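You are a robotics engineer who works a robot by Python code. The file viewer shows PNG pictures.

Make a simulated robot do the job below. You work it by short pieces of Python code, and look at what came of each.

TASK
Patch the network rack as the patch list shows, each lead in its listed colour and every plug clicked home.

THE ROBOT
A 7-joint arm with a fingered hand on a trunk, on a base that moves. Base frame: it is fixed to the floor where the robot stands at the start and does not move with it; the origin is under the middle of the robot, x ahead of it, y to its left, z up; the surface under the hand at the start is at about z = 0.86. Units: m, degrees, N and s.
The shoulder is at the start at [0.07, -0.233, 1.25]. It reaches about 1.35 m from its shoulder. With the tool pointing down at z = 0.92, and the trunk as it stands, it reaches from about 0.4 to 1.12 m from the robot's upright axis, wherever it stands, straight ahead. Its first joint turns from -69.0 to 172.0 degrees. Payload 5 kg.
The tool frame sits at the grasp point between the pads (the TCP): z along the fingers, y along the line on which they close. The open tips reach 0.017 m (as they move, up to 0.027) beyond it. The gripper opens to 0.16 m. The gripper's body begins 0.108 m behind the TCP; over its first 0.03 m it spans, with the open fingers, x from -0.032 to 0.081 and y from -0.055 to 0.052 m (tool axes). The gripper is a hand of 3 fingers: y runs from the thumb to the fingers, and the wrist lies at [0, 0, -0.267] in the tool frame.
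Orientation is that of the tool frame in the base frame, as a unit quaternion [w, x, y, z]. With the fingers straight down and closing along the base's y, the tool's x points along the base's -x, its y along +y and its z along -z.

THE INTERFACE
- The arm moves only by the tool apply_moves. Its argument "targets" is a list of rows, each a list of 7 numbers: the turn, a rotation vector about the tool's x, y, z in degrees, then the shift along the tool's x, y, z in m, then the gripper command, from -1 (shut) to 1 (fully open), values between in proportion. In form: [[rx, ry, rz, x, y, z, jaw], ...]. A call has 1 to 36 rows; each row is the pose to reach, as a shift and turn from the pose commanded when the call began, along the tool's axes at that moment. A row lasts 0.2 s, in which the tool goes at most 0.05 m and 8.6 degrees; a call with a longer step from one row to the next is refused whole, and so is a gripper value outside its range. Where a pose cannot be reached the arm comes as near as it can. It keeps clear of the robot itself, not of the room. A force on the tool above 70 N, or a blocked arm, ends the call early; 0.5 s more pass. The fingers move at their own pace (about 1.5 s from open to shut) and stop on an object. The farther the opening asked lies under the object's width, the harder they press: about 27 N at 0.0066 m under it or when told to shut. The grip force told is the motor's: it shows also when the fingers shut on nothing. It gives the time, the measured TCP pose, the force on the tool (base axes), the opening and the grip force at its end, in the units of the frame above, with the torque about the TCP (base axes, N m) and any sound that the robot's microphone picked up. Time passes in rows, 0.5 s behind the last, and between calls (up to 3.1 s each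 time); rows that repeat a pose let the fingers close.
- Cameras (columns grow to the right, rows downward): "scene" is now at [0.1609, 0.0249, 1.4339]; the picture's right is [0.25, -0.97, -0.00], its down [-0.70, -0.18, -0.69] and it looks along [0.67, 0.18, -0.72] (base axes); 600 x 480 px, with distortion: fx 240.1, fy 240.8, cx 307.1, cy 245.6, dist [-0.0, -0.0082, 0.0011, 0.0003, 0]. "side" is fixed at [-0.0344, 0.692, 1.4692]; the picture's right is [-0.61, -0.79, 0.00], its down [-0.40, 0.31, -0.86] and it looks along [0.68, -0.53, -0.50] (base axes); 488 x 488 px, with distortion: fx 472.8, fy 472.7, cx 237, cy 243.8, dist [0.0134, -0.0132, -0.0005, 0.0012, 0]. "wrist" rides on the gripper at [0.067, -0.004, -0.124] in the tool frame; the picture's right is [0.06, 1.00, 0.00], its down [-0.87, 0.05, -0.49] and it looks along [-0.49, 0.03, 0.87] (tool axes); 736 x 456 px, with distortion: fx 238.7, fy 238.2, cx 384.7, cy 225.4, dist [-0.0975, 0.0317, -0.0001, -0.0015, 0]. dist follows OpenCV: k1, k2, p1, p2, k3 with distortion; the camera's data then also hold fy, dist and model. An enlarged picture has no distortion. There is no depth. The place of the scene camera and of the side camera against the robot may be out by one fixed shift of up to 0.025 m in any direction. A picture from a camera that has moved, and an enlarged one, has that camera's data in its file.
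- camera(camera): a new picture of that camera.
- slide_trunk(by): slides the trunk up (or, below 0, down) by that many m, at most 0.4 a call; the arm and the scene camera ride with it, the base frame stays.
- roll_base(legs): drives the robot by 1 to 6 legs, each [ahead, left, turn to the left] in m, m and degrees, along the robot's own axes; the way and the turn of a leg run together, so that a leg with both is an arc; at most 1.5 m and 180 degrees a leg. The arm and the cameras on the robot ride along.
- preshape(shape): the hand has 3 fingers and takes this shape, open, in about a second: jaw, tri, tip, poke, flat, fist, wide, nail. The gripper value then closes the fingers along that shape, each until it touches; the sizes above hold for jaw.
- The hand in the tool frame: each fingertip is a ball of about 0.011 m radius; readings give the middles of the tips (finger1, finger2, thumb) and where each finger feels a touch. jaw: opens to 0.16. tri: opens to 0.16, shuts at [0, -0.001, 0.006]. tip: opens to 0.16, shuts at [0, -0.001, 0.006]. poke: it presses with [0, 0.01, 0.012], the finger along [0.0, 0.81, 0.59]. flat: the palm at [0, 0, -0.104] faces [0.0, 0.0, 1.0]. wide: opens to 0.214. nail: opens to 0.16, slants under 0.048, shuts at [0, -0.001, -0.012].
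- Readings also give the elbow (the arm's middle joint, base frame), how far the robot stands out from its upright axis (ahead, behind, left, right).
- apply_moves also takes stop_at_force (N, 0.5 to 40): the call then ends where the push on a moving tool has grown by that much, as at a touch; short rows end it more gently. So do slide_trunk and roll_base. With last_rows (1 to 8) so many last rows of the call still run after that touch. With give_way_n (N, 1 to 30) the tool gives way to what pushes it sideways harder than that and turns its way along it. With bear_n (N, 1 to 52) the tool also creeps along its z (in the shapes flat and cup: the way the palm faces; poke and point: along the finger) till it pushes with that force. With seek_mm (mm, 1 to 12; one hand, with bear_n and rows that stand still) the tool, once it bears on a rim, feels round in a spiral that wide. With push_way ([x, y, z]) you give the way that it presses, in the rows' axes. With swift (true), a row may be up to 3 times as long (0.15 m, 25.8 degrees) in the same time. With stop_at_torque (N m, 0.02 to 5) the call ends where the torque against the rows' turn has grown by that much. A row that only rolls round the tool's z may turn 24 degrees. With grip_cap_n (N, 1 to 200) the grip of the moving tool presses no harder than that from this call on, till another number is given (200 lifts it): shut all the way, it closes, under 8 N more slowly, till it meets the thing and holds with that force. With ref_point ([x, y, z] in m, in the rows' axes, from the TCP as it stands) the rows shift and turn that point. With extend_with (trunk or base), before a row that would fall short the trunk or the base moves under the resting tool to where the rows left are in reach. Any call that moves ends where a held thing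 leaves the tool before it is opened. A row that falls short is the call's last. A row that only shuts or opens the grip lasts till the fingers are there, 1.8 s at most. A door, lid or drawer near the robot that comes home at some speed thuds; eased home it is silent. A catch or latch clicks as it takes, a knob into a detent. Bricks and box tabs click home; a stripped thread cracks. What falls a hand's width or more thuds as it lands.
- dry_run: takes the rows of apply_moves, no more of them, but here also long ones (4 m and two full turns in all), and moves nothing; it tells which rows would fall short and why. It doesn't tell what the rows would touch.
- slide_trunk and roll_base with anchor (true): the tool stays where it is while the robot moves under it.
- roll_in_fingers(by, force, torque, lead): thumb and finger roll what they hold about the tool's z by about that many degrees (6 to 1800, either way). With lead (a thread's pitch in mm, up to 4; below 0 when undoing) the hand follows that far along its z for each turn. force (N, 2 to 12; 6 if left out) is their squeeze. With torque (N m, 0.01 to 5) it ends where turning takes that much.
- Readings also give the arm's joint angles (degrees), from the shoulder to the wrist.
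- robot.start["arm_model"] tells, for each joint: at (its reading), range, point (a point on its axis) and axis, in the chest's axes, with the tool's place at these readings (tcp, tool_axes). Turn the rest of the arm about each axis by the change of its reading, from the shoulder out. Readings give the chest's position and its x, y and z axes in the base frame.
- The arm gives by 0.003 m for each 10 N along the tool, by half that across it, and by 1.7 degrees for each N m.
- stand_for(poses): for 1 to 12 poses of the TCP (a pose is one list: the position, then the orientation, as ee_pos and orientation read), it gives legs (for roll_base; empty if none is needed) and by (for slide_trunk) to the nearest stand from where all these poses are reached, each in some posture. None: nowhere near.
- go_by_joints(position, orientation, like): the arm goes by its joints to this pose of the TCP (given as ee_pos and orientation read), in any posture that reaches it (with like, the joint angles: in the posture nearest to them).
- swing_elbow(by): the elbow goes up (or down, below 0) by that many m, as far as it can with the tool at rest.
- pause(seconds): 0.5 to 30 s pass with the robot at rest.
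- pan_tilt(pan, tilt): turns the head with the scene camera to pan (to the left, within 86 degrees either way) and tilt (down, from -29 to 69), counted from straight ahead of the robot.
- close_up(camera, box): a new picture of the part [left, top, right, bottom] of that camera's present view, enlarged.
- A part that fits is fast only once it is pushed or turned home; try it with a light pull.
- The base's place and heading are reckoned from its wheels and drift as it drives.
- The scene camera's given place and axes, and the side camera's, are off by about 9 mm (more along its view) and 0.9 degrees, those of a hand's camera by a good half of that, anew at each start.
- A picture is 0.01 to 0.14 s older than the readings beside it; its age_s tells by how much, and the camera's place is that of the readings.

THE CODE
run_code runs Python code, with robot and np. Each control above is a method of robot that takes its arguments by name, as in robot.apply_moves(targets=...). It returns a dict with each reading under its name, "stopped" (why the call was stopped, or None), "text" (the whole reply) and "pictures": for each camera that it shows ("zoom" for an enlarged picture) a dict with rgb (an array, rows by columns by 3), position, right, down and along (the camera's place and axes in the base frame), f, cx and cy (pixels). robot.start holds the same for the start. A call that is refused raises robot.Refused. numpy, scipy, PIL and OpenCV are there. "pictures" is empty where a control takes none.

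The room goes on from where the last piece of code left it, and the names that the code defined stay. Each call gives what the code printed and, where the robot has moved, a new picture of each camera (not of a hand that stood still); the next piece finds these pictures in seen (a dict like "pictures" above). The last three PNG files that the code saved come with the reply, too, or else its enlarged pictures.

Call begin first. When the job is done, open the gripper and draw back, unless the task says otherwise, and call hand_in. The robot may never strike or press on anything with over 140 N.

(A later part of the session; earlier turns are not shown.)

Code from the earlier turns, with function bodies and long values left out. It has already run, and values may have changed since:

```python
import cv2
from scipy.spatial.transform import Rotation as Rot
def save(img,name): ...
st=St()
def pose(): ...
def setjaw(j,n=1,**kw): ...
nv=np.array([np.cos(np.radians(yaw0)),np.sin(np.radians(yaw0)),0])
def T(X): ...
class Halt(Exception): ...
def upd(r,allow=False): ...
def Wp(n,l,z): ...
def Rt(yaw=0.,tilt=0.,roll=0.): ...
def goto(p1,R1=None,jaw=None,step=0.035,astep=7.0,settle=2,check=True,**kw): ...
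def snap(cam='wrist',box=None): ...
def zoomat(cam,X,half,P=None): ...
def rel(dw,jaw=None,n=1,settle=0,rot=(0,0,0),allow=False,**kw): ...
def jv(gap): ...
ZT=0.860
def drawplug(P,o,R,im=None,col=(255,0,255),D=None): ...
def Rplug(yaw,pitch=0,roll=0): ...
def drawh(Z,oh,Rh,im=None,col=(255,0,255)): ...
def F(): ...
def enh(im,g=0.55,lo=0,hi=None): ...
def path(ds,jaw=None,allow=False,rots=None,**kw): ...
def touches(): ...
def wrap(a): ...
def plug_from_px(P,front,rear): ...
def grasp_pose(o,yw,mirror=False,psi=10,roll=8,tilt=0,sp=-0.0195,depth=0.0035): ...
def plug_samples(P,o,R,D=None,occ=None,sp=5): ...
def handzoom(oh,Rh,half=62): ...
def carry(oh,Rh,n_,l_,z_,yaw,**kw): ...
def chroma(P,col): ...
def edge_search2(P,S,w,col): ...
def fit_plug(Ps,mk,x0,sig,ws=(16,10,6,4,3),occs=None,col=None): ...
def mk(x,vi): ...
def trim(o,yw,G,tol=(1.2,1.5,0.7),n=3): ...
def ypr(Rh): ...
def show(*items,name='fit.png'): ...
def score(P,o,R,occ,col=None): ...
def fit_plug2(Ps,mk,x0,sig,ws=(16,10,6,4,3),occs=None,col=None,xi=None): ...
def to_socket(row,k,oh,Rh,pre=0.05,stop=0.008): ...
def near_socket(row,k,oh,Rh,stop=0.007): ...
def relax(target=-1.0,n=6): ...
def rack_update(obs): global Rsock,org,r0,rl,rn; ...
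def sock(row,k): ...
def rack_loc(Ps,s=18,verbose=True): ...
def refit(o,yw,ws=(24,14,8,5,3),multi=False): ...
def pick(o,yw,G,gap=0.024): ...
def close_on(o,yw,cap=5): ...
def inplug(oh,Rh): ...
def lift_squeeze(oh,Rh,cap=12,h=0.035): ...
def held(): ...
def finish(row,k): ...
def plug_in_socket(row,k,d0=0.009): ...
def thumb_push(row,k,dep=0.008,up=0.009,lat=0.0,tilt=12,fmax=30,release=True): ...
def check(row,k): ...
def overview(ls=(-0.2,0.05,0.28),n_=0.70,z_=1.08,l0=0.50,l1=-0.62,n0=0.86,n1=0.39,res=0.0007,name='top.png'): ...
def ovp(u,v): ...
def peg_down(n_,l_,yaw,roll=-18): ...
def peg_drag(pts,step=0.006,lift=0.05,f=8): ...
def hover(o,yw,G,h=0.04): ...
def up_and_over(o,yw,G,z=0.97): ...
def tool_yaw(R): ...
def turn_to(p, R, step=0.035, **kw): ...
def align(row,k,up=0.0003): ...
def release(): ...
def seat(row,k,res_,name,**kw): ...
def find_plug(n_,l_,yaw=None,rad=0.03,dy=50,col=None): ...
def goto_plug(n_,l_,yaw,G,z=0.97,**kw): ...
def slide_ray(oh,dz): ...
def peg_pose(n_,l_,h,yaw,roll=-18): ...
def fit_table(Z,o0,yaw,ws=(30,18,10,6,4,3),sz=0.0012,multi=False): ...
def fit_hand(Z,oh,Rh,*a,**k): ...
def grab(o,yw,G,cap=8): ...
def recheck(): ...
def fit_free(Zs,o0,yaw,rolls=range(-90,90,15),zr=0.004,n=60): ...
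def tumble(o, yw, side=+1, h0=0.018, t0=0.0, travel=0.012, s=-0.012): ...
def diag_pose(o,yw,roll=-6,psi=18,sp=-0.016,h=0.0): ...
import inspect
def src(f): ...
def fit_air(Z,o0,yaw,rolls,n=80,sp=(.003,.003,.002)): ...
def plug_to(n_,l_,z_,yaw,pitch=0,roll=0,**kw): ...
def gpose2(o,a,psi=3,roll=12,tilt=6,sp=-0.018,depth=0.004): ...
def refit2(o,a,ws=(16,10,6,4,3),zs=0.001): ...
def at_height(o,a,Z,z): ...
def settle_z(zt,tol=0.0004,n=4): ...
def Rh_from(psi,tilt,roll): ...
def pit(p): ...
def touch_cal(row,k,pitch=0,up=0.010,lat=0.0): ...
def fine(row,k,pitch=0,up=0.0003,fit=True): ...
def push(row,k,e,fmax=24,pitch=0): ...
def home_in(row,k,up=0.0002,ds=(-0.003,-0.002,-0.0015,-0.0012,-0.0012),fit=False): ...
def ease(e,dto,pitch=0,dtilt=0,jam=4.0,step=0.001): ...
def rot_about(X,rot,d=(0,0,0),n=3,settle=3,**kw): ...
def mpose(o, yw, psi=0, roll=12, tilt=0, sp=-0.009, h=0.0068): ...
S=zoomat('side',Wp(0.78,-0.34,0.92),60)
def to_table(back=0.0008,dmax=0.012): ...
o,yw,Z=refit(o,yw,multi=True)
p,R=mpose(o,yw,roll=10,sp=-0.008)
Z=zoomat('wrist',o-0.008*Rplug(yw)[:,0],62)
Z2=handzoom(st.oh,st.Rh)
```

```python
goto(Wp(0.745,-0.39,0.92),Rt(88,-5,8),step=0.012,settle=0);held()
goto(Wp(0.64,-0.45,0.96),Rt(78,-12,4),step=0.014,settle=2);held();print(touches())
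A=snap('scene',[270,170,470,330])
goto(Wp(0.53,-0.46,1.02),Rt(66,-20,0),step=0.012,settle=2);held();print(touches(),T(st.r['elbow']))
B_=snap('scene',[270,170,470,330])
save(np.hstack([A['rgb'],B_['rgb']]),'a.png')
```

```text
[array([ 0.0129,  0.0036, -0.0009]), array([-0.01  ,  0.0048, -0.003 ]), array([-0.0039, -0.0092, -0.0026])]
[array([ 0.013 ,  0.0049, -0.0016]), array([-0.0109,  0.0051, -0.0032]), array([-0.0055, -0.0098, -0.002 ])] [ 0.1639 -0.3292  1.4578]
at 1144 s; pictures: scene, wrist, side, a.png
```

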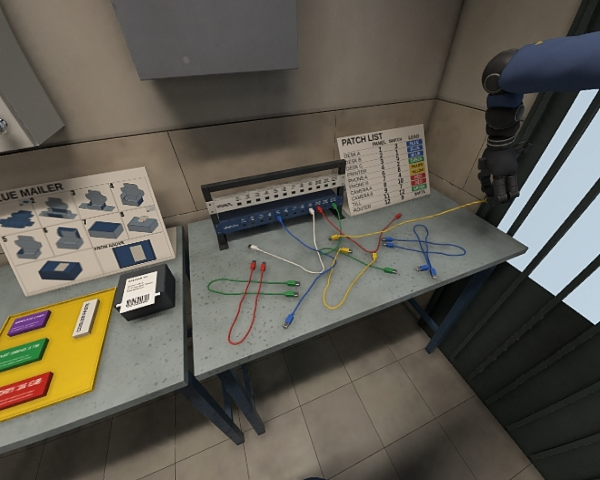

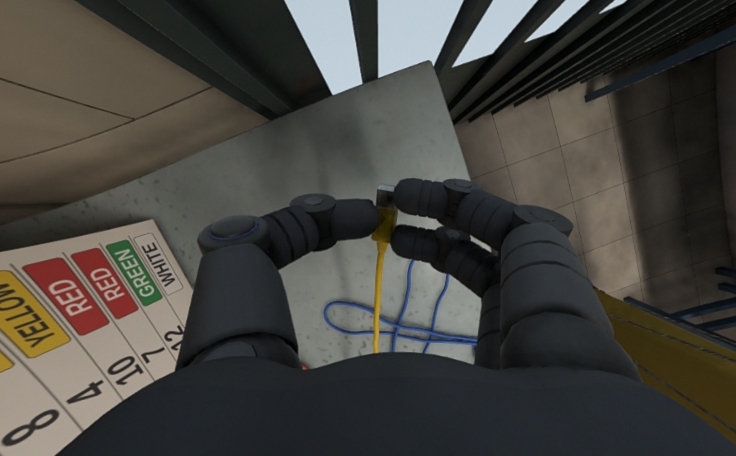

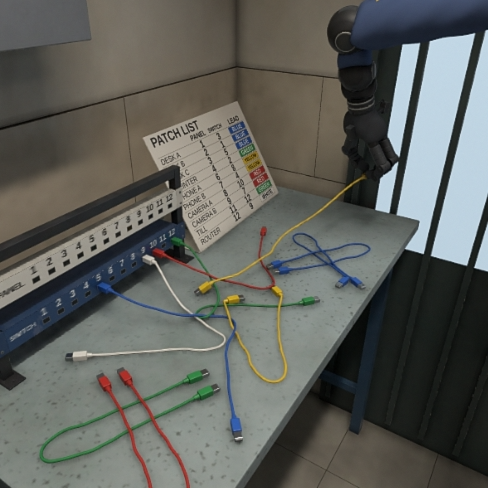

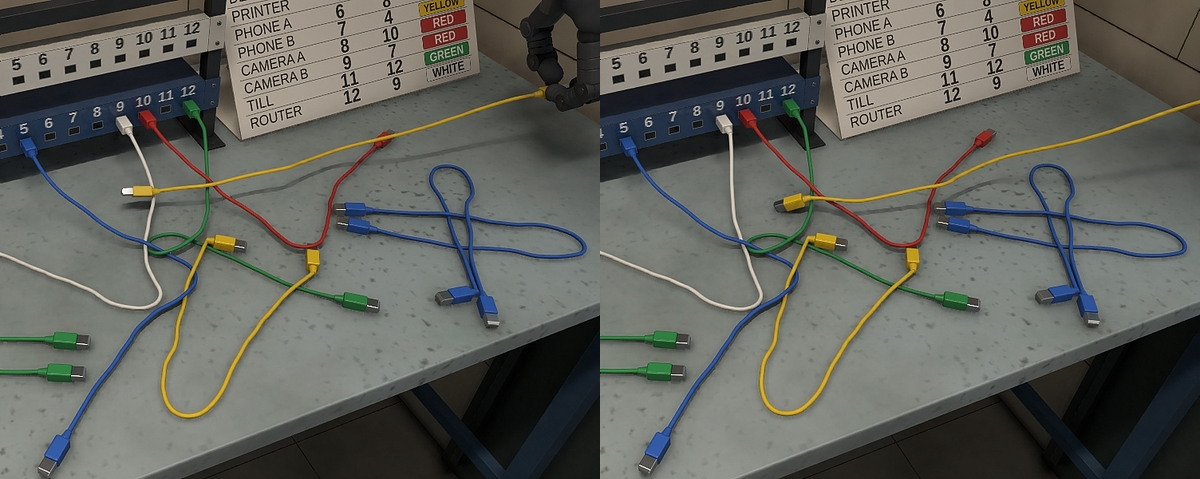

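```python
goto(Wp(0.53,-0.46,1.12),Rt(64,-32,0),step=0.012,settle=2);held();print(touches())
A=snap('scene',[270,170,470,330])
goto(Wp(0.53,-0.46,1.18),Rt(62,-40,0),step=0.010,settle=2);held();print(touches(),T(st.r['elbow']))
B_=snap('scene',[270,170,470,330])
save(np.hstack([A['rgb'],B_['rgb']]),'a.png')
```

```text
Traceback (most recent call last):
  File "code120", line 1, in <module>
    goto(Wp(0.53,-0.46,1.12),Rt(64,-32,0),step=0.012,settle=2);held();print(touches())
    ~~~~^^^^^^^^^^^^^^^^^^^^^^^^^^^^^^^^^^^^^^^^^^^^^^^^^^^^^^
  File "code13", line 47, in goto
    if e>0.004: raise Halt('ik fails %s %s'%(q,e))
                ^^^^^^^^^^^^^^^^^^^^^^^^^^^^^^^^^^
Halt: ik fails [ 133.6755   49.2071 -147.       86.5741  -84.        8.2671  -55.5996] 0.011231740005072523
at 1144 s; pictures: none, as the robot has not moved
```

```python
print(st.r['joint angles'])
def try_goto(p,Rs,**kw):
    for R in Rs:
        try: return goto(p,R,**kw)
        except Halt as ex:
            if 'ik fails' not in str(ex) and 'guard' not in str(ex): raise
            print(ex)
    raise Halt('no way')
try_goto(Wp(0.53,-0.46,1.11),[Rt(66,t,r) for t,r in((-26,0),(-22,4),(-18,6),(-12,8))],step=0.012,settle=2);held();print(touches(),st.r['joint angles'])
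A=snap('scene',[270,170,470,330])
try_goto(Wp(0.53,-0.46,1.17),[Rt(66,t,r) for t,r in((-26,0),(-22,4),(-18,6),(-12,8))],step=0.010,settle=2);held();print(touches(),T(st.r['elbow']))
B_=snap('scene',[270,170,470,330])
save(np.hstack([A['rgb'],B_['rgb']]),'a.png')
```

```text
[130.4, 52.0, -143.2, 85.7, -84.4, 7.8, -57.1]
ik fails [ 134.0972   49.62   -146.9788   86.2061  -83.9846    9.4264  -56.939 ] 0.006500818179349978
ik fails [ 137.0071   50.7024 -147.       87.5329  -84.        9.0446  -57.394 ] 0.004285369806979825
[array([ 0.0129,  0.0051, -0.0021]), array([-0.0114,  0.0045, -0.0031]), array([-0.0053, -0.0085, -0.0016])] [140.8, 52.9, -145.8, 88.3, -84.7, 9.5, -58.8]
ik fails [ 141.2456   52.0623 -147.       88.1401  -84.       10.1969  -58.6191] 0.004203368901994272
ik fails [ 141.6497   52.0349 -147.       88.1535  -84.       10.1986  -58.7828] 0.00626418292153831
ik fails [ 142.534    52.2103 -147.       87.9786  -84.       10.7758  -59.3354] 0.007080484406230625
[array([ 0.0133,  0.0051, -0.002 ]), array([-0.0112,  0.0043, -0.0029]), array([-0.0055, -0.0087, -0.0027])] [ 0.078  -0.3227  1.5172]
at 1149 s; pictures: scene, wrist, side, a.png
```

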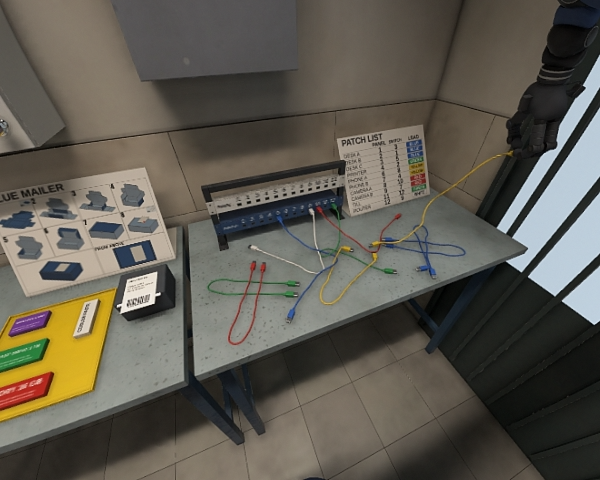

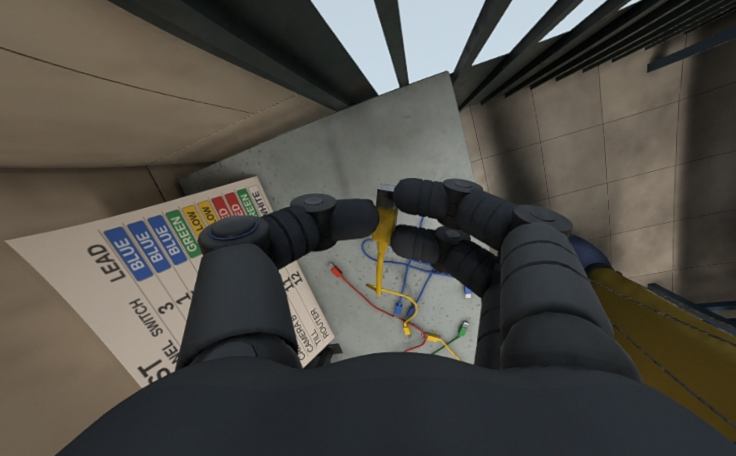

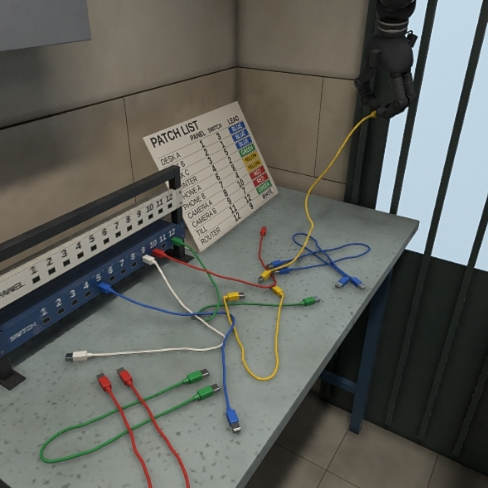

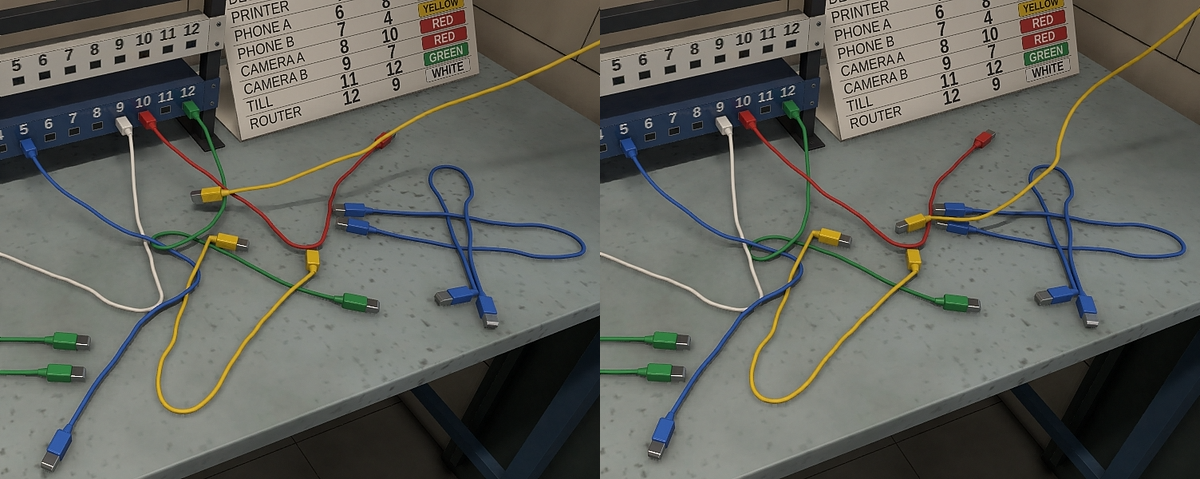

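```python
try_goto(Wp(0.57,-0.24,1.20),[Rt(66,t,r) for t,r in((-35,0),(-26,0),(-18,6),(-12,8))],step=0.02,settle=2);held();print(touches(),st.r['joint angles'])
r=upd(robot.slide_trunk(by=0.10));r=upd(robot.slide_trunk(by=0.09));upd(robot.pause(seconds=1.5));held();print(T(pose()[0]),T(st.r['elbow']),touches(),st.r['joint angles'])
```

```text
ik fails [ 146.8678   50.827  -147.       90.4952  -84.       14.7542  -57.4587] 0.008313127035548776
ik fails [ 147.0395   51.1381 -147.       89.9115  -84.       15.9315  -58.1308] 0.005497940314352208
[array([ 0.0128,  0.0049, -0.0017]), array([-0.009 ,  0.0061, -0.0028]), array([-0.0048, -0.0088, -0.002 ])] [147.0, 37.7, -144.0, 101.2, -83.9, 23.5, -38.4]
[ 0.5698 -0.2398  1.3875] [ 0.1684 -0.2199  1.8094] [array([ 0.0133,  0.0053, -0.002 ]), array([-0.01  ,  0.0052, -0.0038]), array([-0.0051, -0.0093, -0.0015])] [147.1, 37.3, -144.2, 101.3, -83.9, 23.5, -38.2]
at 1158 s; pictures: scene, wrist, side
```

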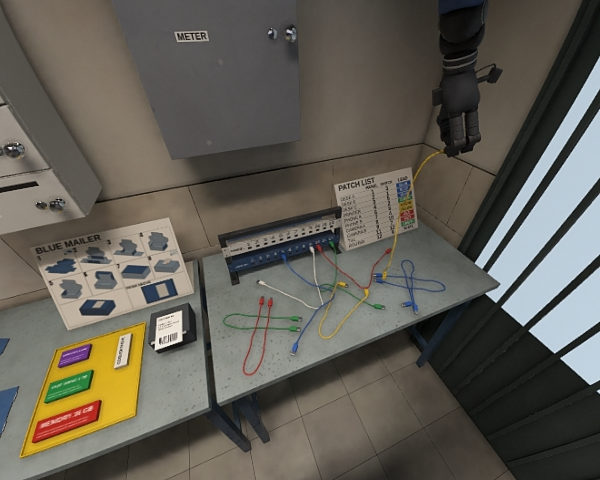

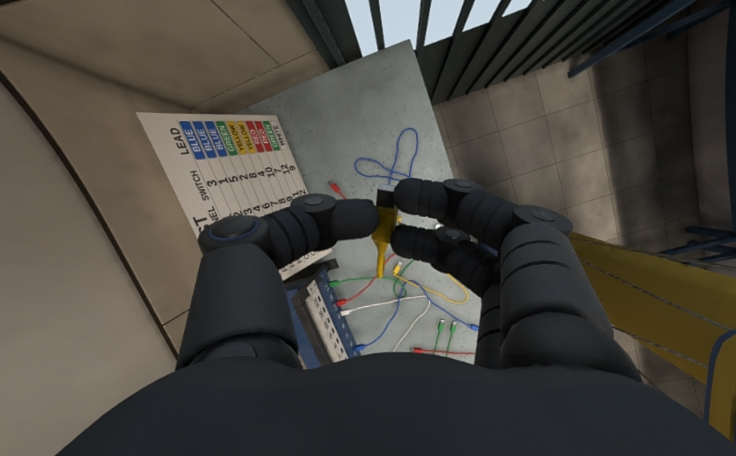

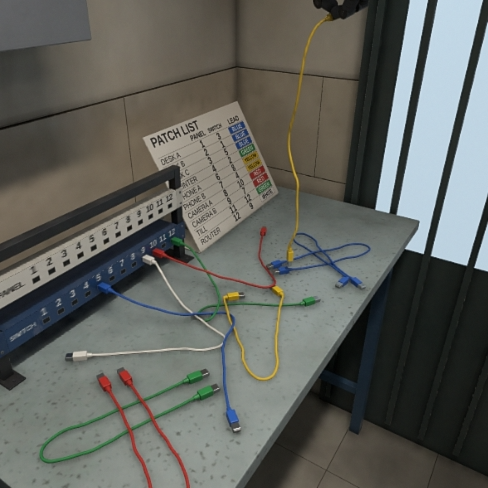

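```python
r=upd(robot.slide_trunk(by=0.025))
goto(Wp(0.64,-0.30,1.41),Rt(-10,-5,0),step=0.012,astep=5,settle=0);held()
goto(Wp(0.70,-0.39,1.41),Rt(-90,-10,0),step=0.012,astep=5,settle=2);upd(robot.pause(seconds=3));held();print(st.r['joint angles'],T(st.r['elbow']))
S=zoomat('side',Wp(0.70,-0.43,0.92),70);save(S['rgb'],'a.png')
```

```text
Traceback (most recent call last):
  File "code123", line 2, in <module>
    goto(Wp(0.64,-0.30,1.41),Rt(-10,-5,0),step=0.012,astep=5,settle=0);held()
    ~~~~^^^^^^^^^^^^^^^^^^^^^^^^^^^^^^^^^^^^^^^^^^^^^^^^^^^^^^^^^^^^^^
  File "code13", line 47, in goto
    if e>0.004: raise Halt('ik fails %s %s'%(q,e))
                ^^^^^^^^^^^^^^^^^^^^^^^^^^^^^^^^^^
Halt: ik fails [ 143.1109   34.6354 -147.       88.5363  -84.       33.6402  -15.4921] 0.004050791800740075
at 1162 s; pictures: scene, wrist, side
```

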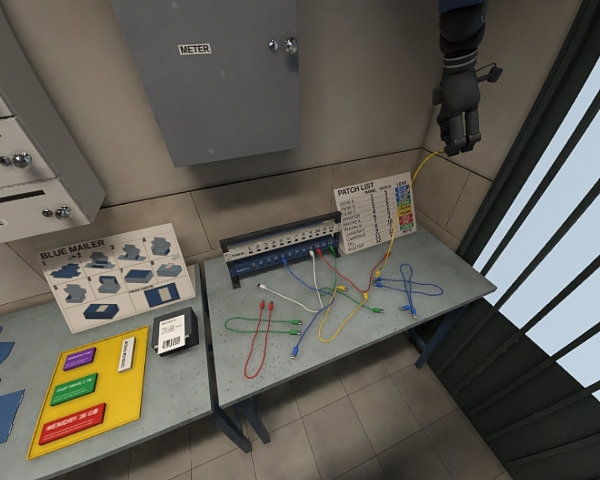

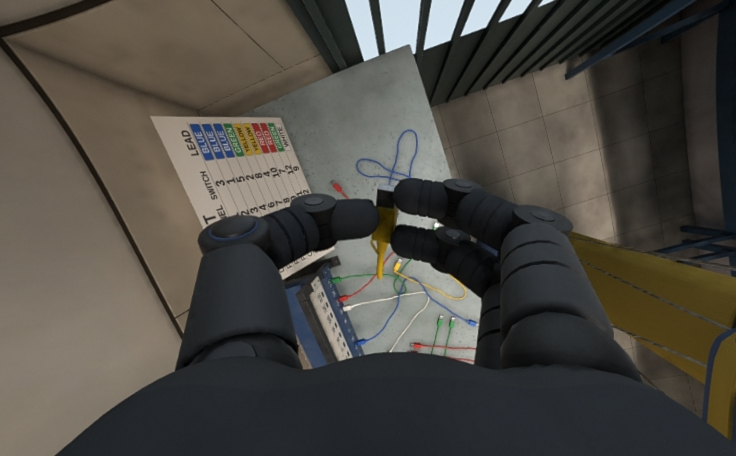

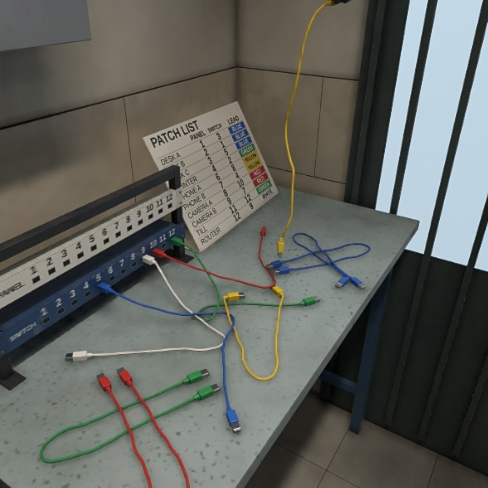

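```python
r=upd(robot.slide_trunk(by=0.07,anchor=True));print(st.r['joint angles'],T(pose()[0]));held()
try_goto(Wp(0.64,-0.30,1.405),[Rt(-10,0,0),Rt(-10,8,0),Rt(-10,15,5)],step=0.012,astep=5,settle=0);held()
try_goto(Wp(0.70,-0.39,1.405),[Rt(-90,-5,0),Rt(-90,0,-10),Rt(-90,5,-20)],step=0.012,astep=5,settle=2);upd(robot.pause(seconds=3));held();print(st.r['joint angles'],T(st.r['elbow']))
S=zoomat('side',Wp(0.70,-0.43,0.92),70);save(S['rgb'],'a.png')
```

```text
[143.0, 39.0, -144.5, 104.6, -80.2, 19.0, -33.5] [ 0.5699 -0.2409  1.4133]
[124.6, 37.9, -139.4, 56.2, -84.1, 41.1, 84.3] [ 0.2786 -0.2497  1.7654]
at 1180 s; pictures: scene, wrist, side, a.png
```

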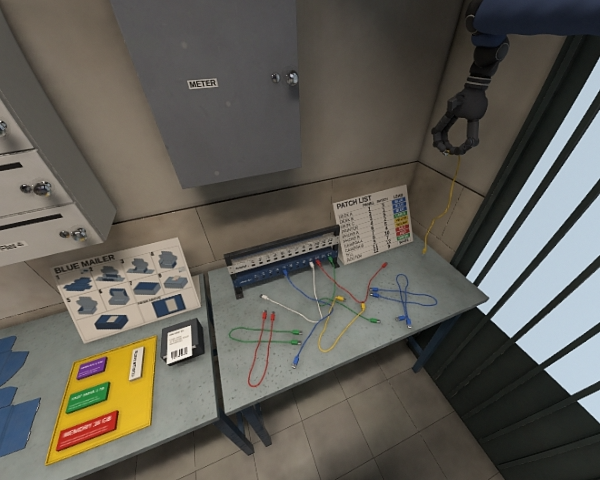

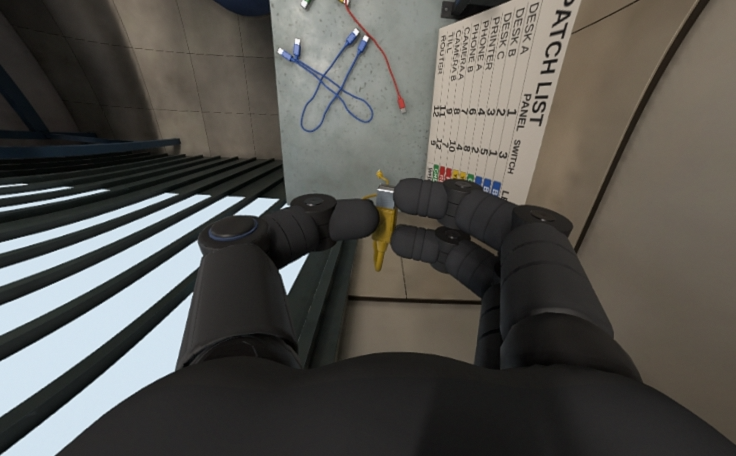

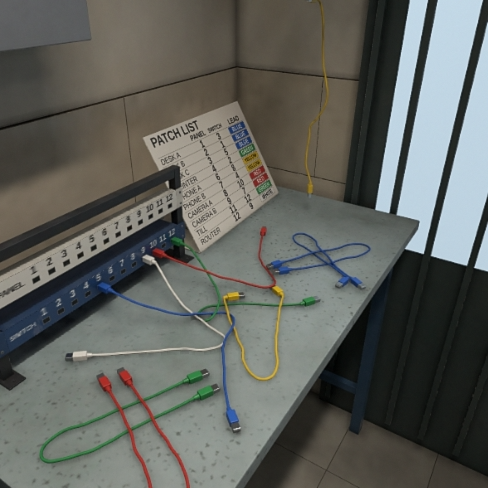

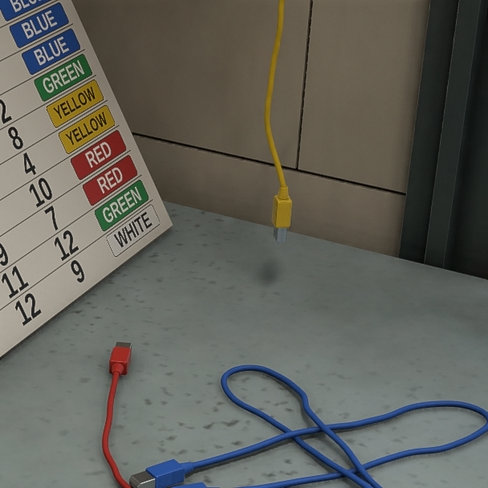

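```python
goto(Wp(0.705,-0.36,1.365),Rt(-90,-8,0),step=0.008,settle=1);held()
goto(Wp(0.715,-0.27,1.31),Rt(-90,-15,0),step=0.012,settle=0);held()
goto(Wp(0.72,-0.15,1.19),Rt(-90,-20,0),step=0.015,settle=0);held()
r=upd(robot.slide_trunk(by=-0.285,anchor=True));print(st.r['joint angles'],T(pose()[0]),st.r['trunk travel left (down, up)'] if 'trunk travel left (down, up)' in st.r else '');held()
goto(Wp(0.72,-0.05,1.03),Rt(-95,-15,0),step=0.015,settle=0);held()
goto(Wp(0.715,-0.035,0.96),Rt(-100,-8,0),step=0.012,settle=2);held();print(touches())
A=snap('scene',[290,160,490,320]);save(A['rgb'],'a.png')
```

```text
[127.1, 37.6, -125.1, 71.9, -83.9, 49.6, 105.3] [ 0.7197 -0.15    1.1908] [-0.638, 0.302]
[array([ 0.0136,  0.0047, -0.0015]), array([-0.0097,  0.0063, -0.0013]), array([-0.0055, -0.0072, -0.0023])]
at 1199 s; pictures: scene, wrist, side, a.png
```

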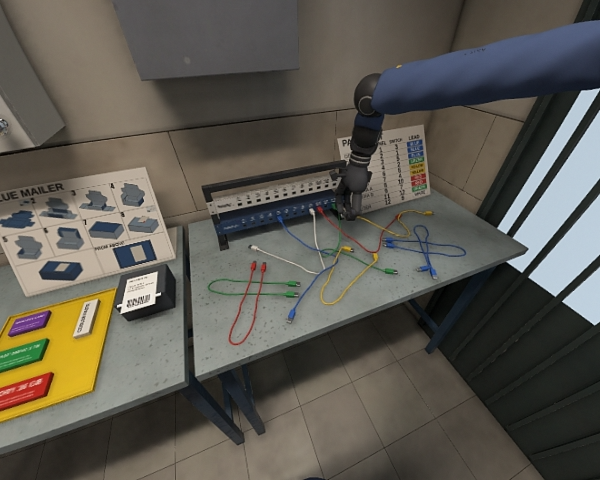

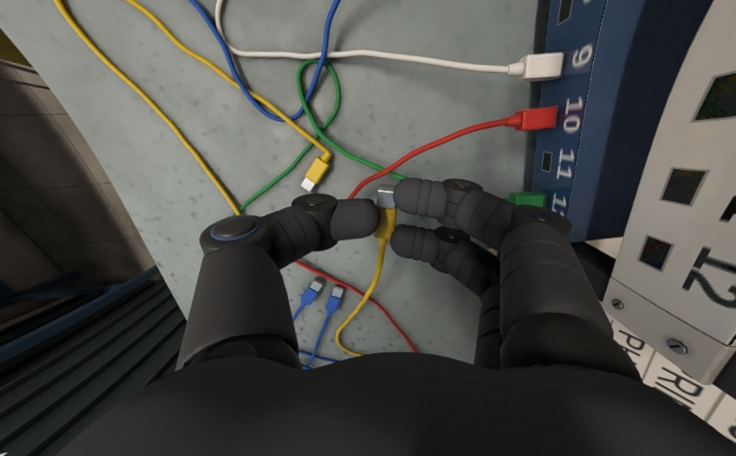

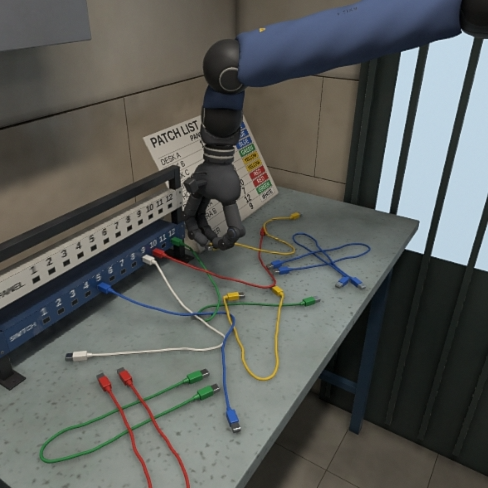

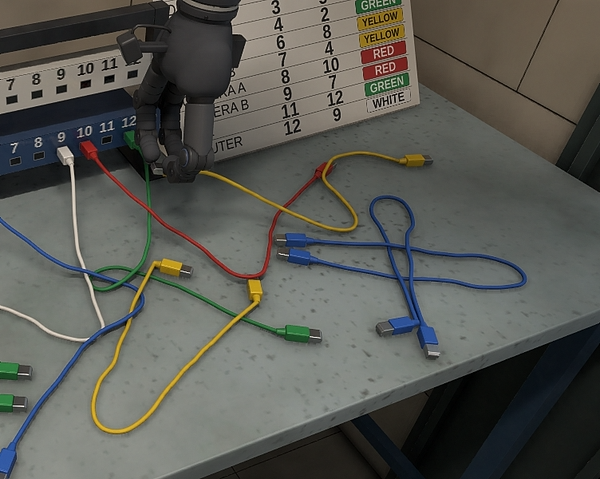

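```python
upd(robot.pause(seconds=0.5));Z=handzoom(st.oh,st.Rh)
st.oh,st.Rh=fit_hand(Z,st.oh+[0,0.002,0.002],st.Rh,(.002,.002,.0008,6,5,5),multi=True);print(st.oh*1000,inplug(st.oh,st.Rh));im0=drawh(Z,st.oh,st.Rh,enh(Z['rgb'],0.7))
plug_to(0.715,-0.075,0.91,68,0,0,step=0.012,settle=0)
plug_to(0.715,-0.078,0.874,66,0,0,step=0.008,settle=3,stop_at_force=2);held()
rel([0,0,-0.011],n=12,stop_at_force=1.5);p,R=pose();o1=p+R@st.oh;print(T(o1),touches())
setjaw(jv(0.016),n=2);upd(robot.pause(seconds=0.8));setjaw(jv(0.028),n=1);upd(robot.pause(seconds=0.5))
rel([0,0,0.025],n=5,settle=2);upd(robot.pause(seconds=0.6))
Z=zoomat('wrist',o1-0.008*Rplug(66)[:,0],62)
o1,a1=fit_free([Z],o1,66,rolls=(-30,-15,0,15,30))
show(im0,drawplug(Z,o1,Rplug(*a1),enh(Z['rgb'],0.7)))
```

```text
in hand d mm [-0.7 -0.4  0.1] ypr [-3.9 -0.2  2.6] rms 0.70 score 60 sd [0.4 0.2 0.8 0.2 2.5 1.1]
[ 0.0747 -0.226  -0.3436] [[14.3, -4.4, 0.7], [-9.3, -7.6, 0.9], [-6.3, 6.9, 3.1]]
STOPPED: stopped in row 9: the force on the tool changed by as much as was asked; the commanded pose now lies on the row's line, as far along as the tool got
[ 0.7147 -0.0771  0.8687] [array([ 0.0134,  0.0038, -0.0026]), array([-0.0114,  0.0056, -0.0023]), array([-0.0059, -0.009 , -0.0008])]
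153 [ 0.7207 -0.0672  0.8665] [58.6 -0.1  0.5] 0.67
106 [ 0.7138 -0.0781  0.865 ] [59.2 28.3  0. ] 0.56
104 [ 0.7153 -0.0757  0.865 ] [59.3 21.7 -1.5] 0.62
at 1212 s; pictures: scene, wrist, side, fit.png
```

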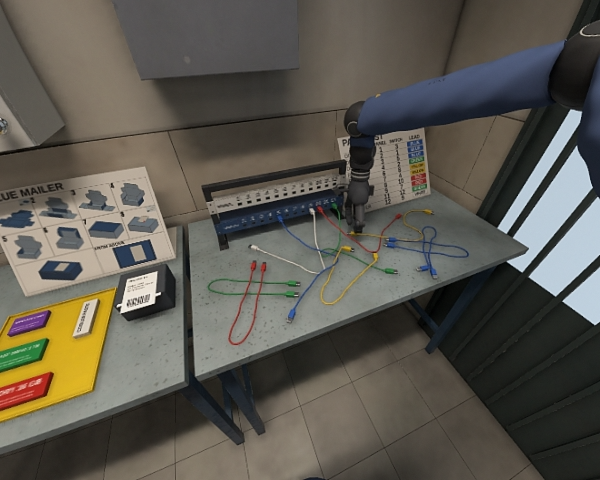

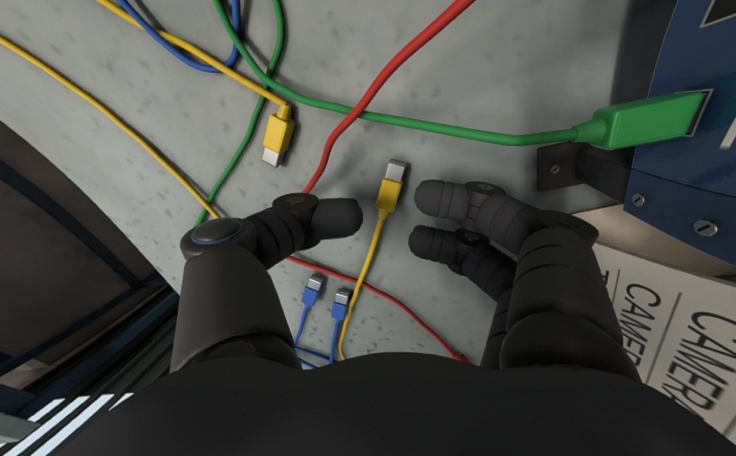

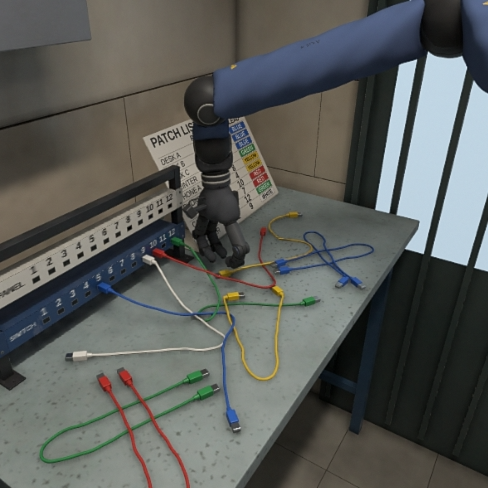

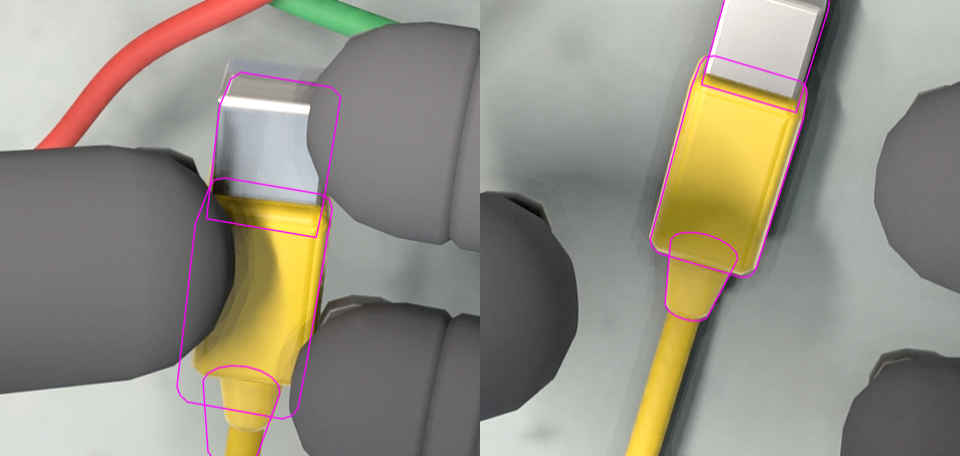

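```python
GN=dict(psi=4,roll=7,tilt=9,sp=-0.0135,depth=0.0036)
def flat_refit(o,yw,multi=True,ws=(24,14,8,5,3)):
    Z=zoomat('wrist',o-0.008*Rplug(yw)[:,0],62);o,yw=fit_table(Z,o,yw,ws,multi=multi)
    v=o-0.006*Rplug(yw)[:,0]-Z['position'];return o+v*(ZT+0.0062-o[2])/v[2],yw,Z
def norm_depth(oh,Rh,zt=-0.0004):
    for i in range(2):
        s=(-0.008-oh[0])/Rh[0,0];oh=slide_ray(oh,zt-(oh+s*Rh[:,0])[2])
    return oh
def handfit(sig=(.0015,.0015,.0003,4,5,4),ws=(14,9,6,4,3)):
    held();Z=handzoom(st.oh,st.Rh);oh,Rh=fit_hand(Z,norm_depth(st.oh,st.Rh),st.Rh,sig,ws,multi=True)
    st.oh,st.Rh=norm_depth(oh,Rh),Rh
    print('oh',(st.oh*1000).round(1),'psi,tilt,roll',ypr(st.Rh),st.r['gripper_force'],inplug(st.oh,st.Rh));return drawh(Z,st.oh,st.Rh,enh(Z['rgb'],0.7))
def grab2(o,yw,G=GN,gap=0.022,cap=7,h=0.022):
    p,R=grasp_pose(o,yw,**G);p0,_=pose()
    goto([p[0],p[1],max(p[2]+0.03,min(p0[2],p[2]+0.06))],R,jaw=jv(gap),settle=2,grip_cap_n=5)
    goto(p+[0,0,0.015],R,step=0.015,settle=3,stop_at_force=3);upd(robot.pause(seconds=0.8))
    o,yw,Z=flat_refit(o,yw)
    for i,hh in enumerate((0.004,0.003,0.003)):
        p,R=grasp_pose(o,yw,**G);d=p+[0,0,hh]-Z['tp'];rot=np.degrees(Rot.from_matrix(R@Z['tR'].T).as_rotvec())
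        if np.linalg.norm(rot)>14 or np.linalg.norm(d[:2])>0.012: show(drawplug(Z,o,Rplug(yw),enh(Z['rgb'],0.7)));raise Halt('fit jumped')
        e=Rplug(yw).T@d*1000;print(' err',e.round(1),rot.round(1))
        if i and abs(e[0])<1.0 and abs(e[1])<1.5 and np.linalg.norm(rot)<2.5: break
        path([d*[.6,.6,.2],d*[1,1,.5],d*[1,1,.8],d,d,d],rots=[rot*.6]+[rot]*5,stop_at_force=2.5);upd(robot.pause(seconds=0.5))
        o,yw,Z=flat_refit(o,yw,ws=(16,10,6,4,3))
    im0=drawplug(Z,o,Rplug(yw),enh(Z['rgb'],0.7));show(im0)
    to_table(back=0.0005,dmax=0.008)
    setjaw(-1,n=1,grip_cap_n=5);upd(robot.pause(seconds=2));print('grip',st.r['gripper_force'],touches())
    Z=zoomat('wrist',o-0.008*Rplug(yw)[:,0],62);oh,Rh=Z['tR'].T@(o-Z['tp']),Z['tR'].T@Rplug(yw)
    st.oh,st.Rh=fit_hand(Z,oh,Rh,(.002,.002,.0003,7,2,3),multi=True);print('oh',(st.oh*1000).round(1),ypr(st.Rh));im1=drawh(Z,st.oh,st.Rh,enh(Z['rgb'],0.7));show(im0,im1)
    rel([0,0,h],n=6,settle=1);setjaw(-1,n=2,grip_cap_n=cap);upd(robot.pause(seconds=1.5));print('grip',st.r['gripper_force'],touches())
    show(im0,im1,handfit())
o,yw=o1.copy(),a1[0];o[2]=ZT+0.006
up_and_over(o,yw,GN,z=0.97);grab2(o,yw)
```

```text
plug [ 0.72   -0.0656  0.8666] yaw 58.5 rms 0.72 sc 169 dz 1.5 |  err [  1.2   2.9 -12.6] [ 0.1  0.  -0.3]
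plug [ 0.7192 -0.0653  0.867 ] yaw 58.9 rms 0.74 sc 184 dz 3.5 |  err [-0.6 -0.  -1. ] [-0.   0.   0.1]
STOPPED: stopped in row 7: the force on the tool changed by as much as was asked; the commanded pose now lies on the row's line, as far along as the tool got
table? [ 0.7075 -0.0808  0.8643] [None, None, None] [-0.8, -0.3, 0.6]
grip 5.0 [array([ 0.0094,  0.0019, -0.0026]), array([-0.015 ,  0.0062, -0.0052]), array([ 0.0007, -0.0093, -0.0071])]
in hand d mm [-1.3  0.3 -0.3] ypr [ 4.3 -2.3  3.2] rms 0.74 score 88 sd [0.2 0.1 0.3 0.1 0.4 0.7]
oh [-20.6   0.5   1.6] [ 0.2 11.2 10.2]
grip 6.6 [array([ 0.0086,  0.0021, -0.0009]), array([-0.0146,  0.006 , -0.0022]), array([-0.0013, -0.0077, -0.0057])]
in hand d mm [ 0.8  0.  -0.2] ypr [ -2.3  -0.9 -11.4] rms 0.70 score 79 sd [0.2 0.  0.3 0.1 0.4 0.8]
oh [-19.9  -0.5   2.2] psi,tilt,roll [ 0.  12.4 -1.4] 6.6 [[-28.5, 2.6, -3.0], [-6.2, 6.4, 3.3], [-19.8, -7.4, 3.6]]
at 1236 s; pictures: scene, wrist, side, fit.png
```

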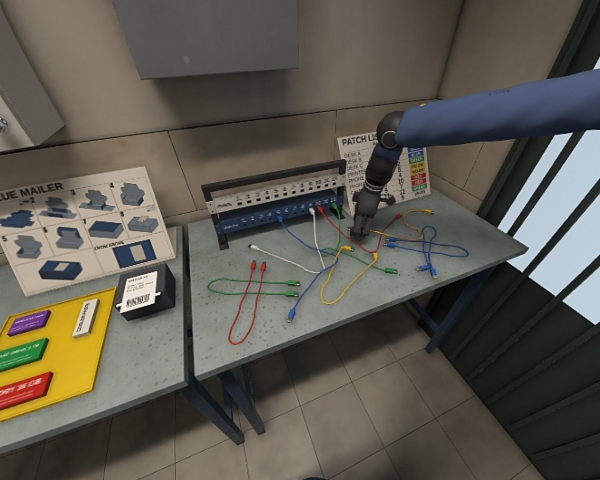

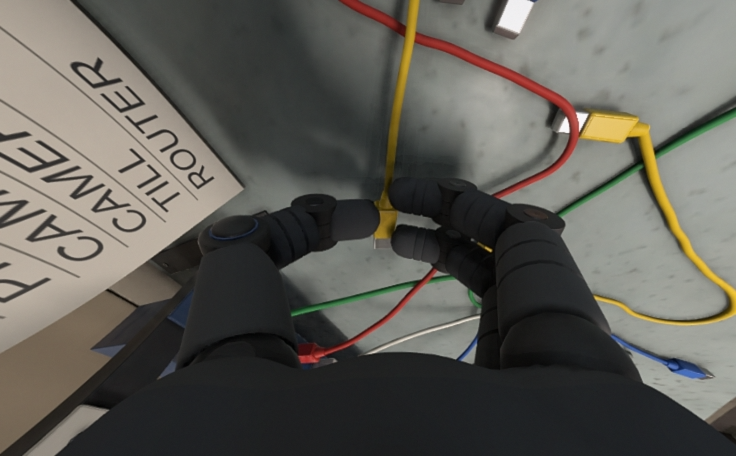

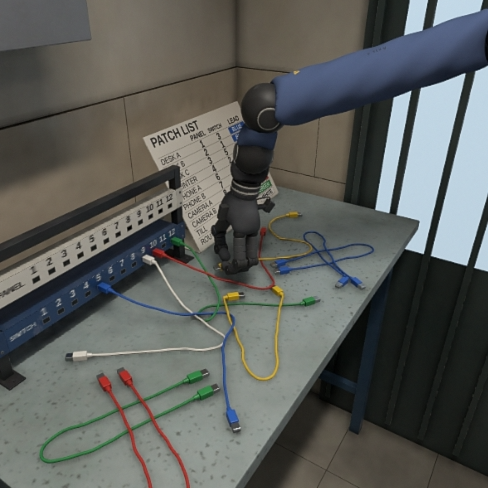

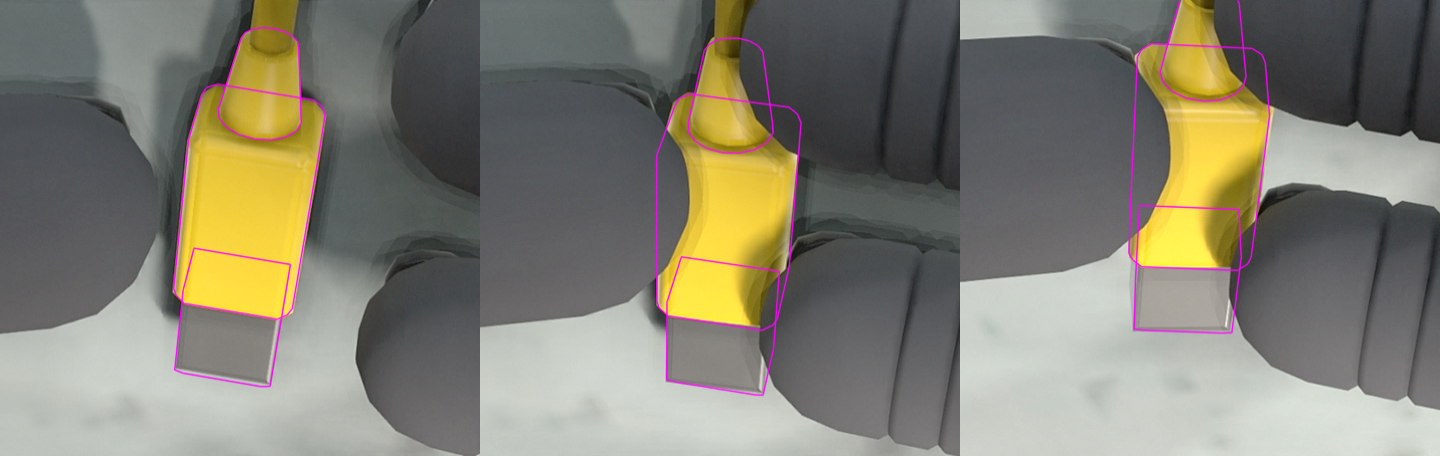

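```python
upd(robot.pause(seconds=3));print(st.r['fingertips'],touches());handfit()
def put_down(gap=0.022,roll=0):
    p,R=pose();oc=T(p+R@st.oh);d=T(R@st.Rh[:,0]);yw=np.degrees(np.arctan2(d[1],d[0]))
    plug_to(oc[0],oc[1],0.873,yw,0,roll,step=0.008,settle=3,stop_at_force=2)
    rel([0,0,-0.009],n=10,stop_at_force=1.5);p,R=pose();o=p+R@st.oh;print('down',T(o))
    setjaw(jv(0.016),n=2);upd(robot.pause(seconds=0.6));setjaw(jv(gap),n=1);rel([0,0,0.015],n=4,settle=1);o[2]=ZT+0.006;return o,yw
o,yw=put_down()
GN=dict(psi=6,roll=11.5,tilt=7,sp=-0.0135,depth=0.0036)
grab2(o,yw,GN);print(st.r['fingertips'])
```

```text
[[0.0154, 0.0098, -0.0098], [-0.0156, 0.0125, -0.012], [-0.0002, -0.0159, -0.0144]] [array([ 0.0088,  0.0022, -0.0008]), array([-0.0147,  0.0059, -0.0027]), array([-0.0002, -0.0077, -0.0048])]
in hand d mm [ 0.  -0.  -0.1] ypr [-0.  -0.2 -0.9] rms 0.70 score 86 sd [0.1 0.  0.3 0.2 0.3 0.8]
oh [-19.9  -0.6   2.3] psi,tilt,roll [-0.1 12.6 -2.3] 6.9 [[-28.7, 2.7, -3.2], [-6.2, 6.3, 4.0], [-20.7, -7.3, 2.3]]
STOPPED: stopped in row 5: the force on the tool changed by as much as was asked; the commanded pose now lies on the row's line, as far along as the tool got
down [ 0.7188 -0.0644  0.8675]
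plug [ 0.7209 -0.0618  0.867 ] yaw 59.2 rms 0.65 sc 176 dz 4.3 |  err [  1.6   1.  -11.4] [ 0.1  0.1 -1.7]
plug [ 0.7189 -0.0636  0.867 ] yaw 59.4 rms 0.65 sc 183 dz 2.8 |  err [-0.8  1.2 -1.7] [ 0.  -0.1  0.1]
STOPPED: stopped in row 6: the force on the tool changed by as much as was asked; the commanded pose now lies on the row's line, as far along as the tool got
table? [ 0.7083 -0.0796  0.8651] [None, None, None] [0.4, -0.5, 0.6]
grip 5.0 [array([ 0.009 ,  0.0011, -0.0023]), array([-0.0117,  0.0041, -0.0019]), array([-0.0013, -0.0097, -0.003 ])]
in hand d mm [-2.1 -1.4 -0.3] ypr [ 5.1 -2.8  0.9] rms 0.52 score 85 sd [0.2 0.1 0.3 0.1 0.3 0.7]
oh [-20.5  -1.2   3. ] [ 1.   9.9 12.4]
grip 7.1 [None, array([-0.0104,  0.0052, -0.001 ]), array([-0.007 , -0.0083, -0.0014])]
in hand d mm [0.2 1.1 0.1] ypr [-1.7  0.4 -6.5] rms 0.53 score 73 sd [0.2 0.1 0.3 0.2 0.3 0.7]
oh [-19.4  -0.9   1.6] psi,tilt,roll [1.6 9.7 5.7] 7.1 [None, [-9.3, 6.0, 0.4], [-12.6, -7.4, 1.6]]
[[0.0151, 0.005, -0.0133], [-0.0148, 0.0118, -0.0117], [-0.0004, -0.0171, -0.0128]]
at 1261 s; pictures: scene, wrist, side, fit.png
```

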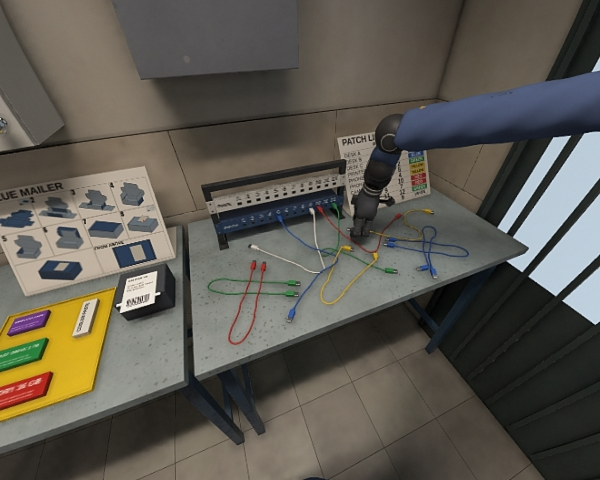

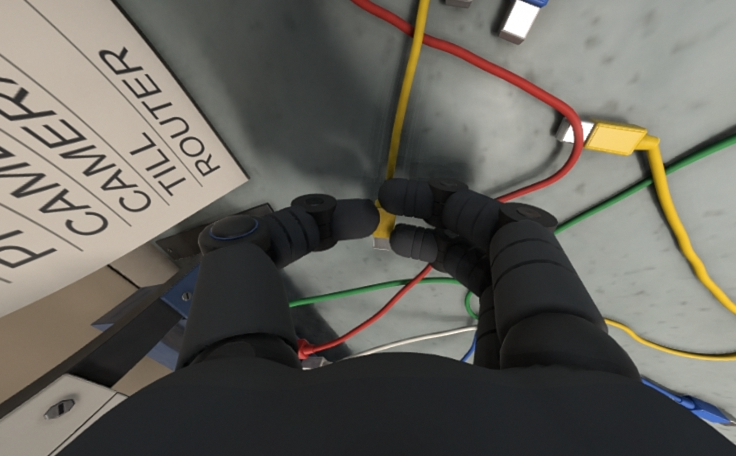

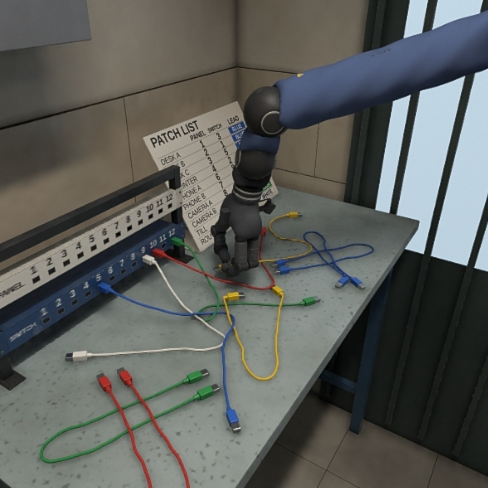

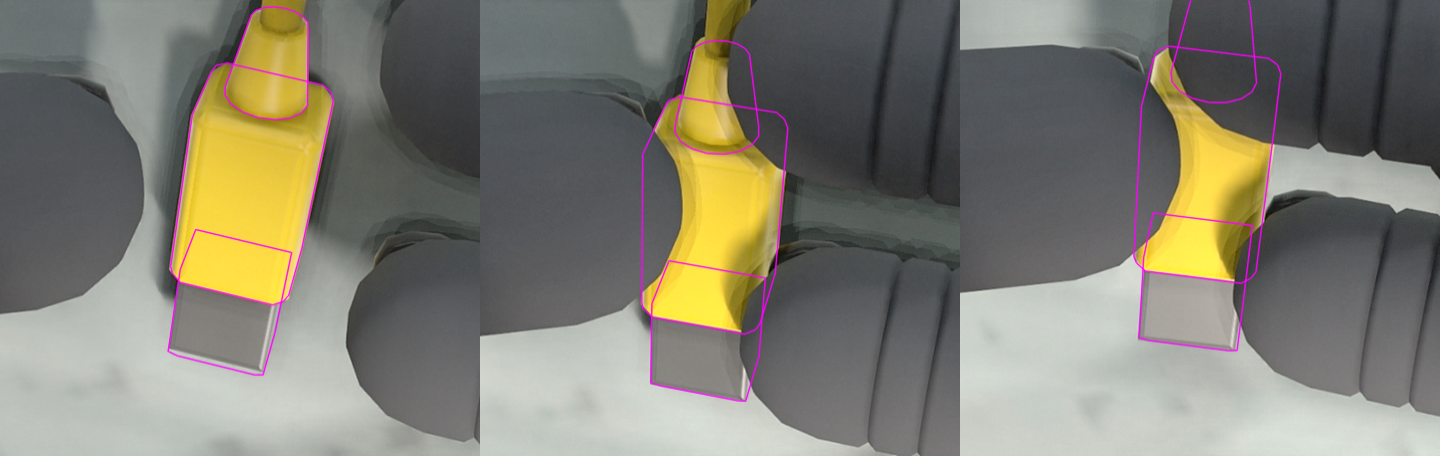

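```python
def to_table(back=0.0008,dmax=0.012):
    r=rel([0,0,-dmax],n=int(dmax/0.0008),stop_at_force=3.0);upd(robot.pause(seconds=0.5));p,R=pose();t=touches()
    print('table?',T(p),[None if x is None else T(p+R@x).round(4).tolist() for x in t],st.r['mean force'])
    if back: rel([0,0,back],n=1,settle=3);print('TCP z %.4f'%pose()[0][2],touches())
o,yw=put_down()
GN=dict(psi=5,roll=6,tilt=8,sp=-0.0175,depth=0.0042)
_s=inspect.getsource(grab2).replace("to_table(back=0.0005,dmax=0.008)","to_table(back=st.back,dmax=0.009)");exec(_s);st.back=0.001
def norm_depth(oh,Rh,zt=None):
    zt=st.a0 if zt is None else zt
    for i in range(2):
        s=(-0.008-oh[0])/Rh[0,0];oh=slide_ray(oh,zt-(oh+s*Rh[:,0])[2])
    return oh
st.a0=-0.0006
grab2(o,yw,GN);print(st.r['fingertips'])
```

```text
STOPPED: stopped in row 8: the force on the tool changed by as much as was asked; the commanded pose now lies on the row's line, as far along as the tool got
down [ 0.7185 -0.0627  0.8699]
plug [ 0.7173 -0.0603  0.8666] yaw 57.4 rms 0.78 sc 167 dz 1.5 |  err [ 1.4  5.1 -9.9] [ 0.1  0.2 -5.5]
plug [ 0.7162 -0.0593  0.867 ] yaw 57.7 rms 0.73 sc 174 dz 3.2 |  err [-0.1  1.2 -1.1] [-0.   0.   0.1]
STOPPED: stopped in row 10: the force on the tool changed by as much as was asked; the commanded pose now lies on the row's line, as far along as the tool got
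table? [ 0.7031 -0.081   0.8624] [None, None, None] [0.1, 0.14, 0.14]
TCP z 0.8628 [None, None, None]
grip 3.7 [None, array([-0.0184,  0.0079, -0.0044]), array([-0.0035, -0.0081, -0.0069])]
in hand d mm [ 0.1  1.7 -0.1] ypr [ 9.  -2.6 -0. ] rms 0.63 score 100 sd [0.2 0.1 0.3 0.3 0.3 0.6]
oh [-26.1   2.7   1.8] [-4.2 10.5  5.8]
grip 2.5 [None, array([-0.0211,  0.0075, -0.0004]), array([-0.0032, -0.0088, -0.0022])]
in hand d mm [ 1.3 -0.4  0.1] ypr [  0.2 -10.2  10.6] rms 0.40 score 73 sd [0.2 0.1 0.3 0.2 0.4 0.9]
oh [-23.8   3.    5.3] psi,tilt,roll [-0.6 21.2 16.3] 2.5 [None, [-4.0, 5.9, 2.9], [-23.1, -9.0, 2.3]]
[[0.0147, 0.0064, -0.0123], [-0.0151, 0.014, -0.0115], [0.0003, -0.0163, -0.0133]]
at 1284 s; pictures: scene, wrist, side, fit.png
```

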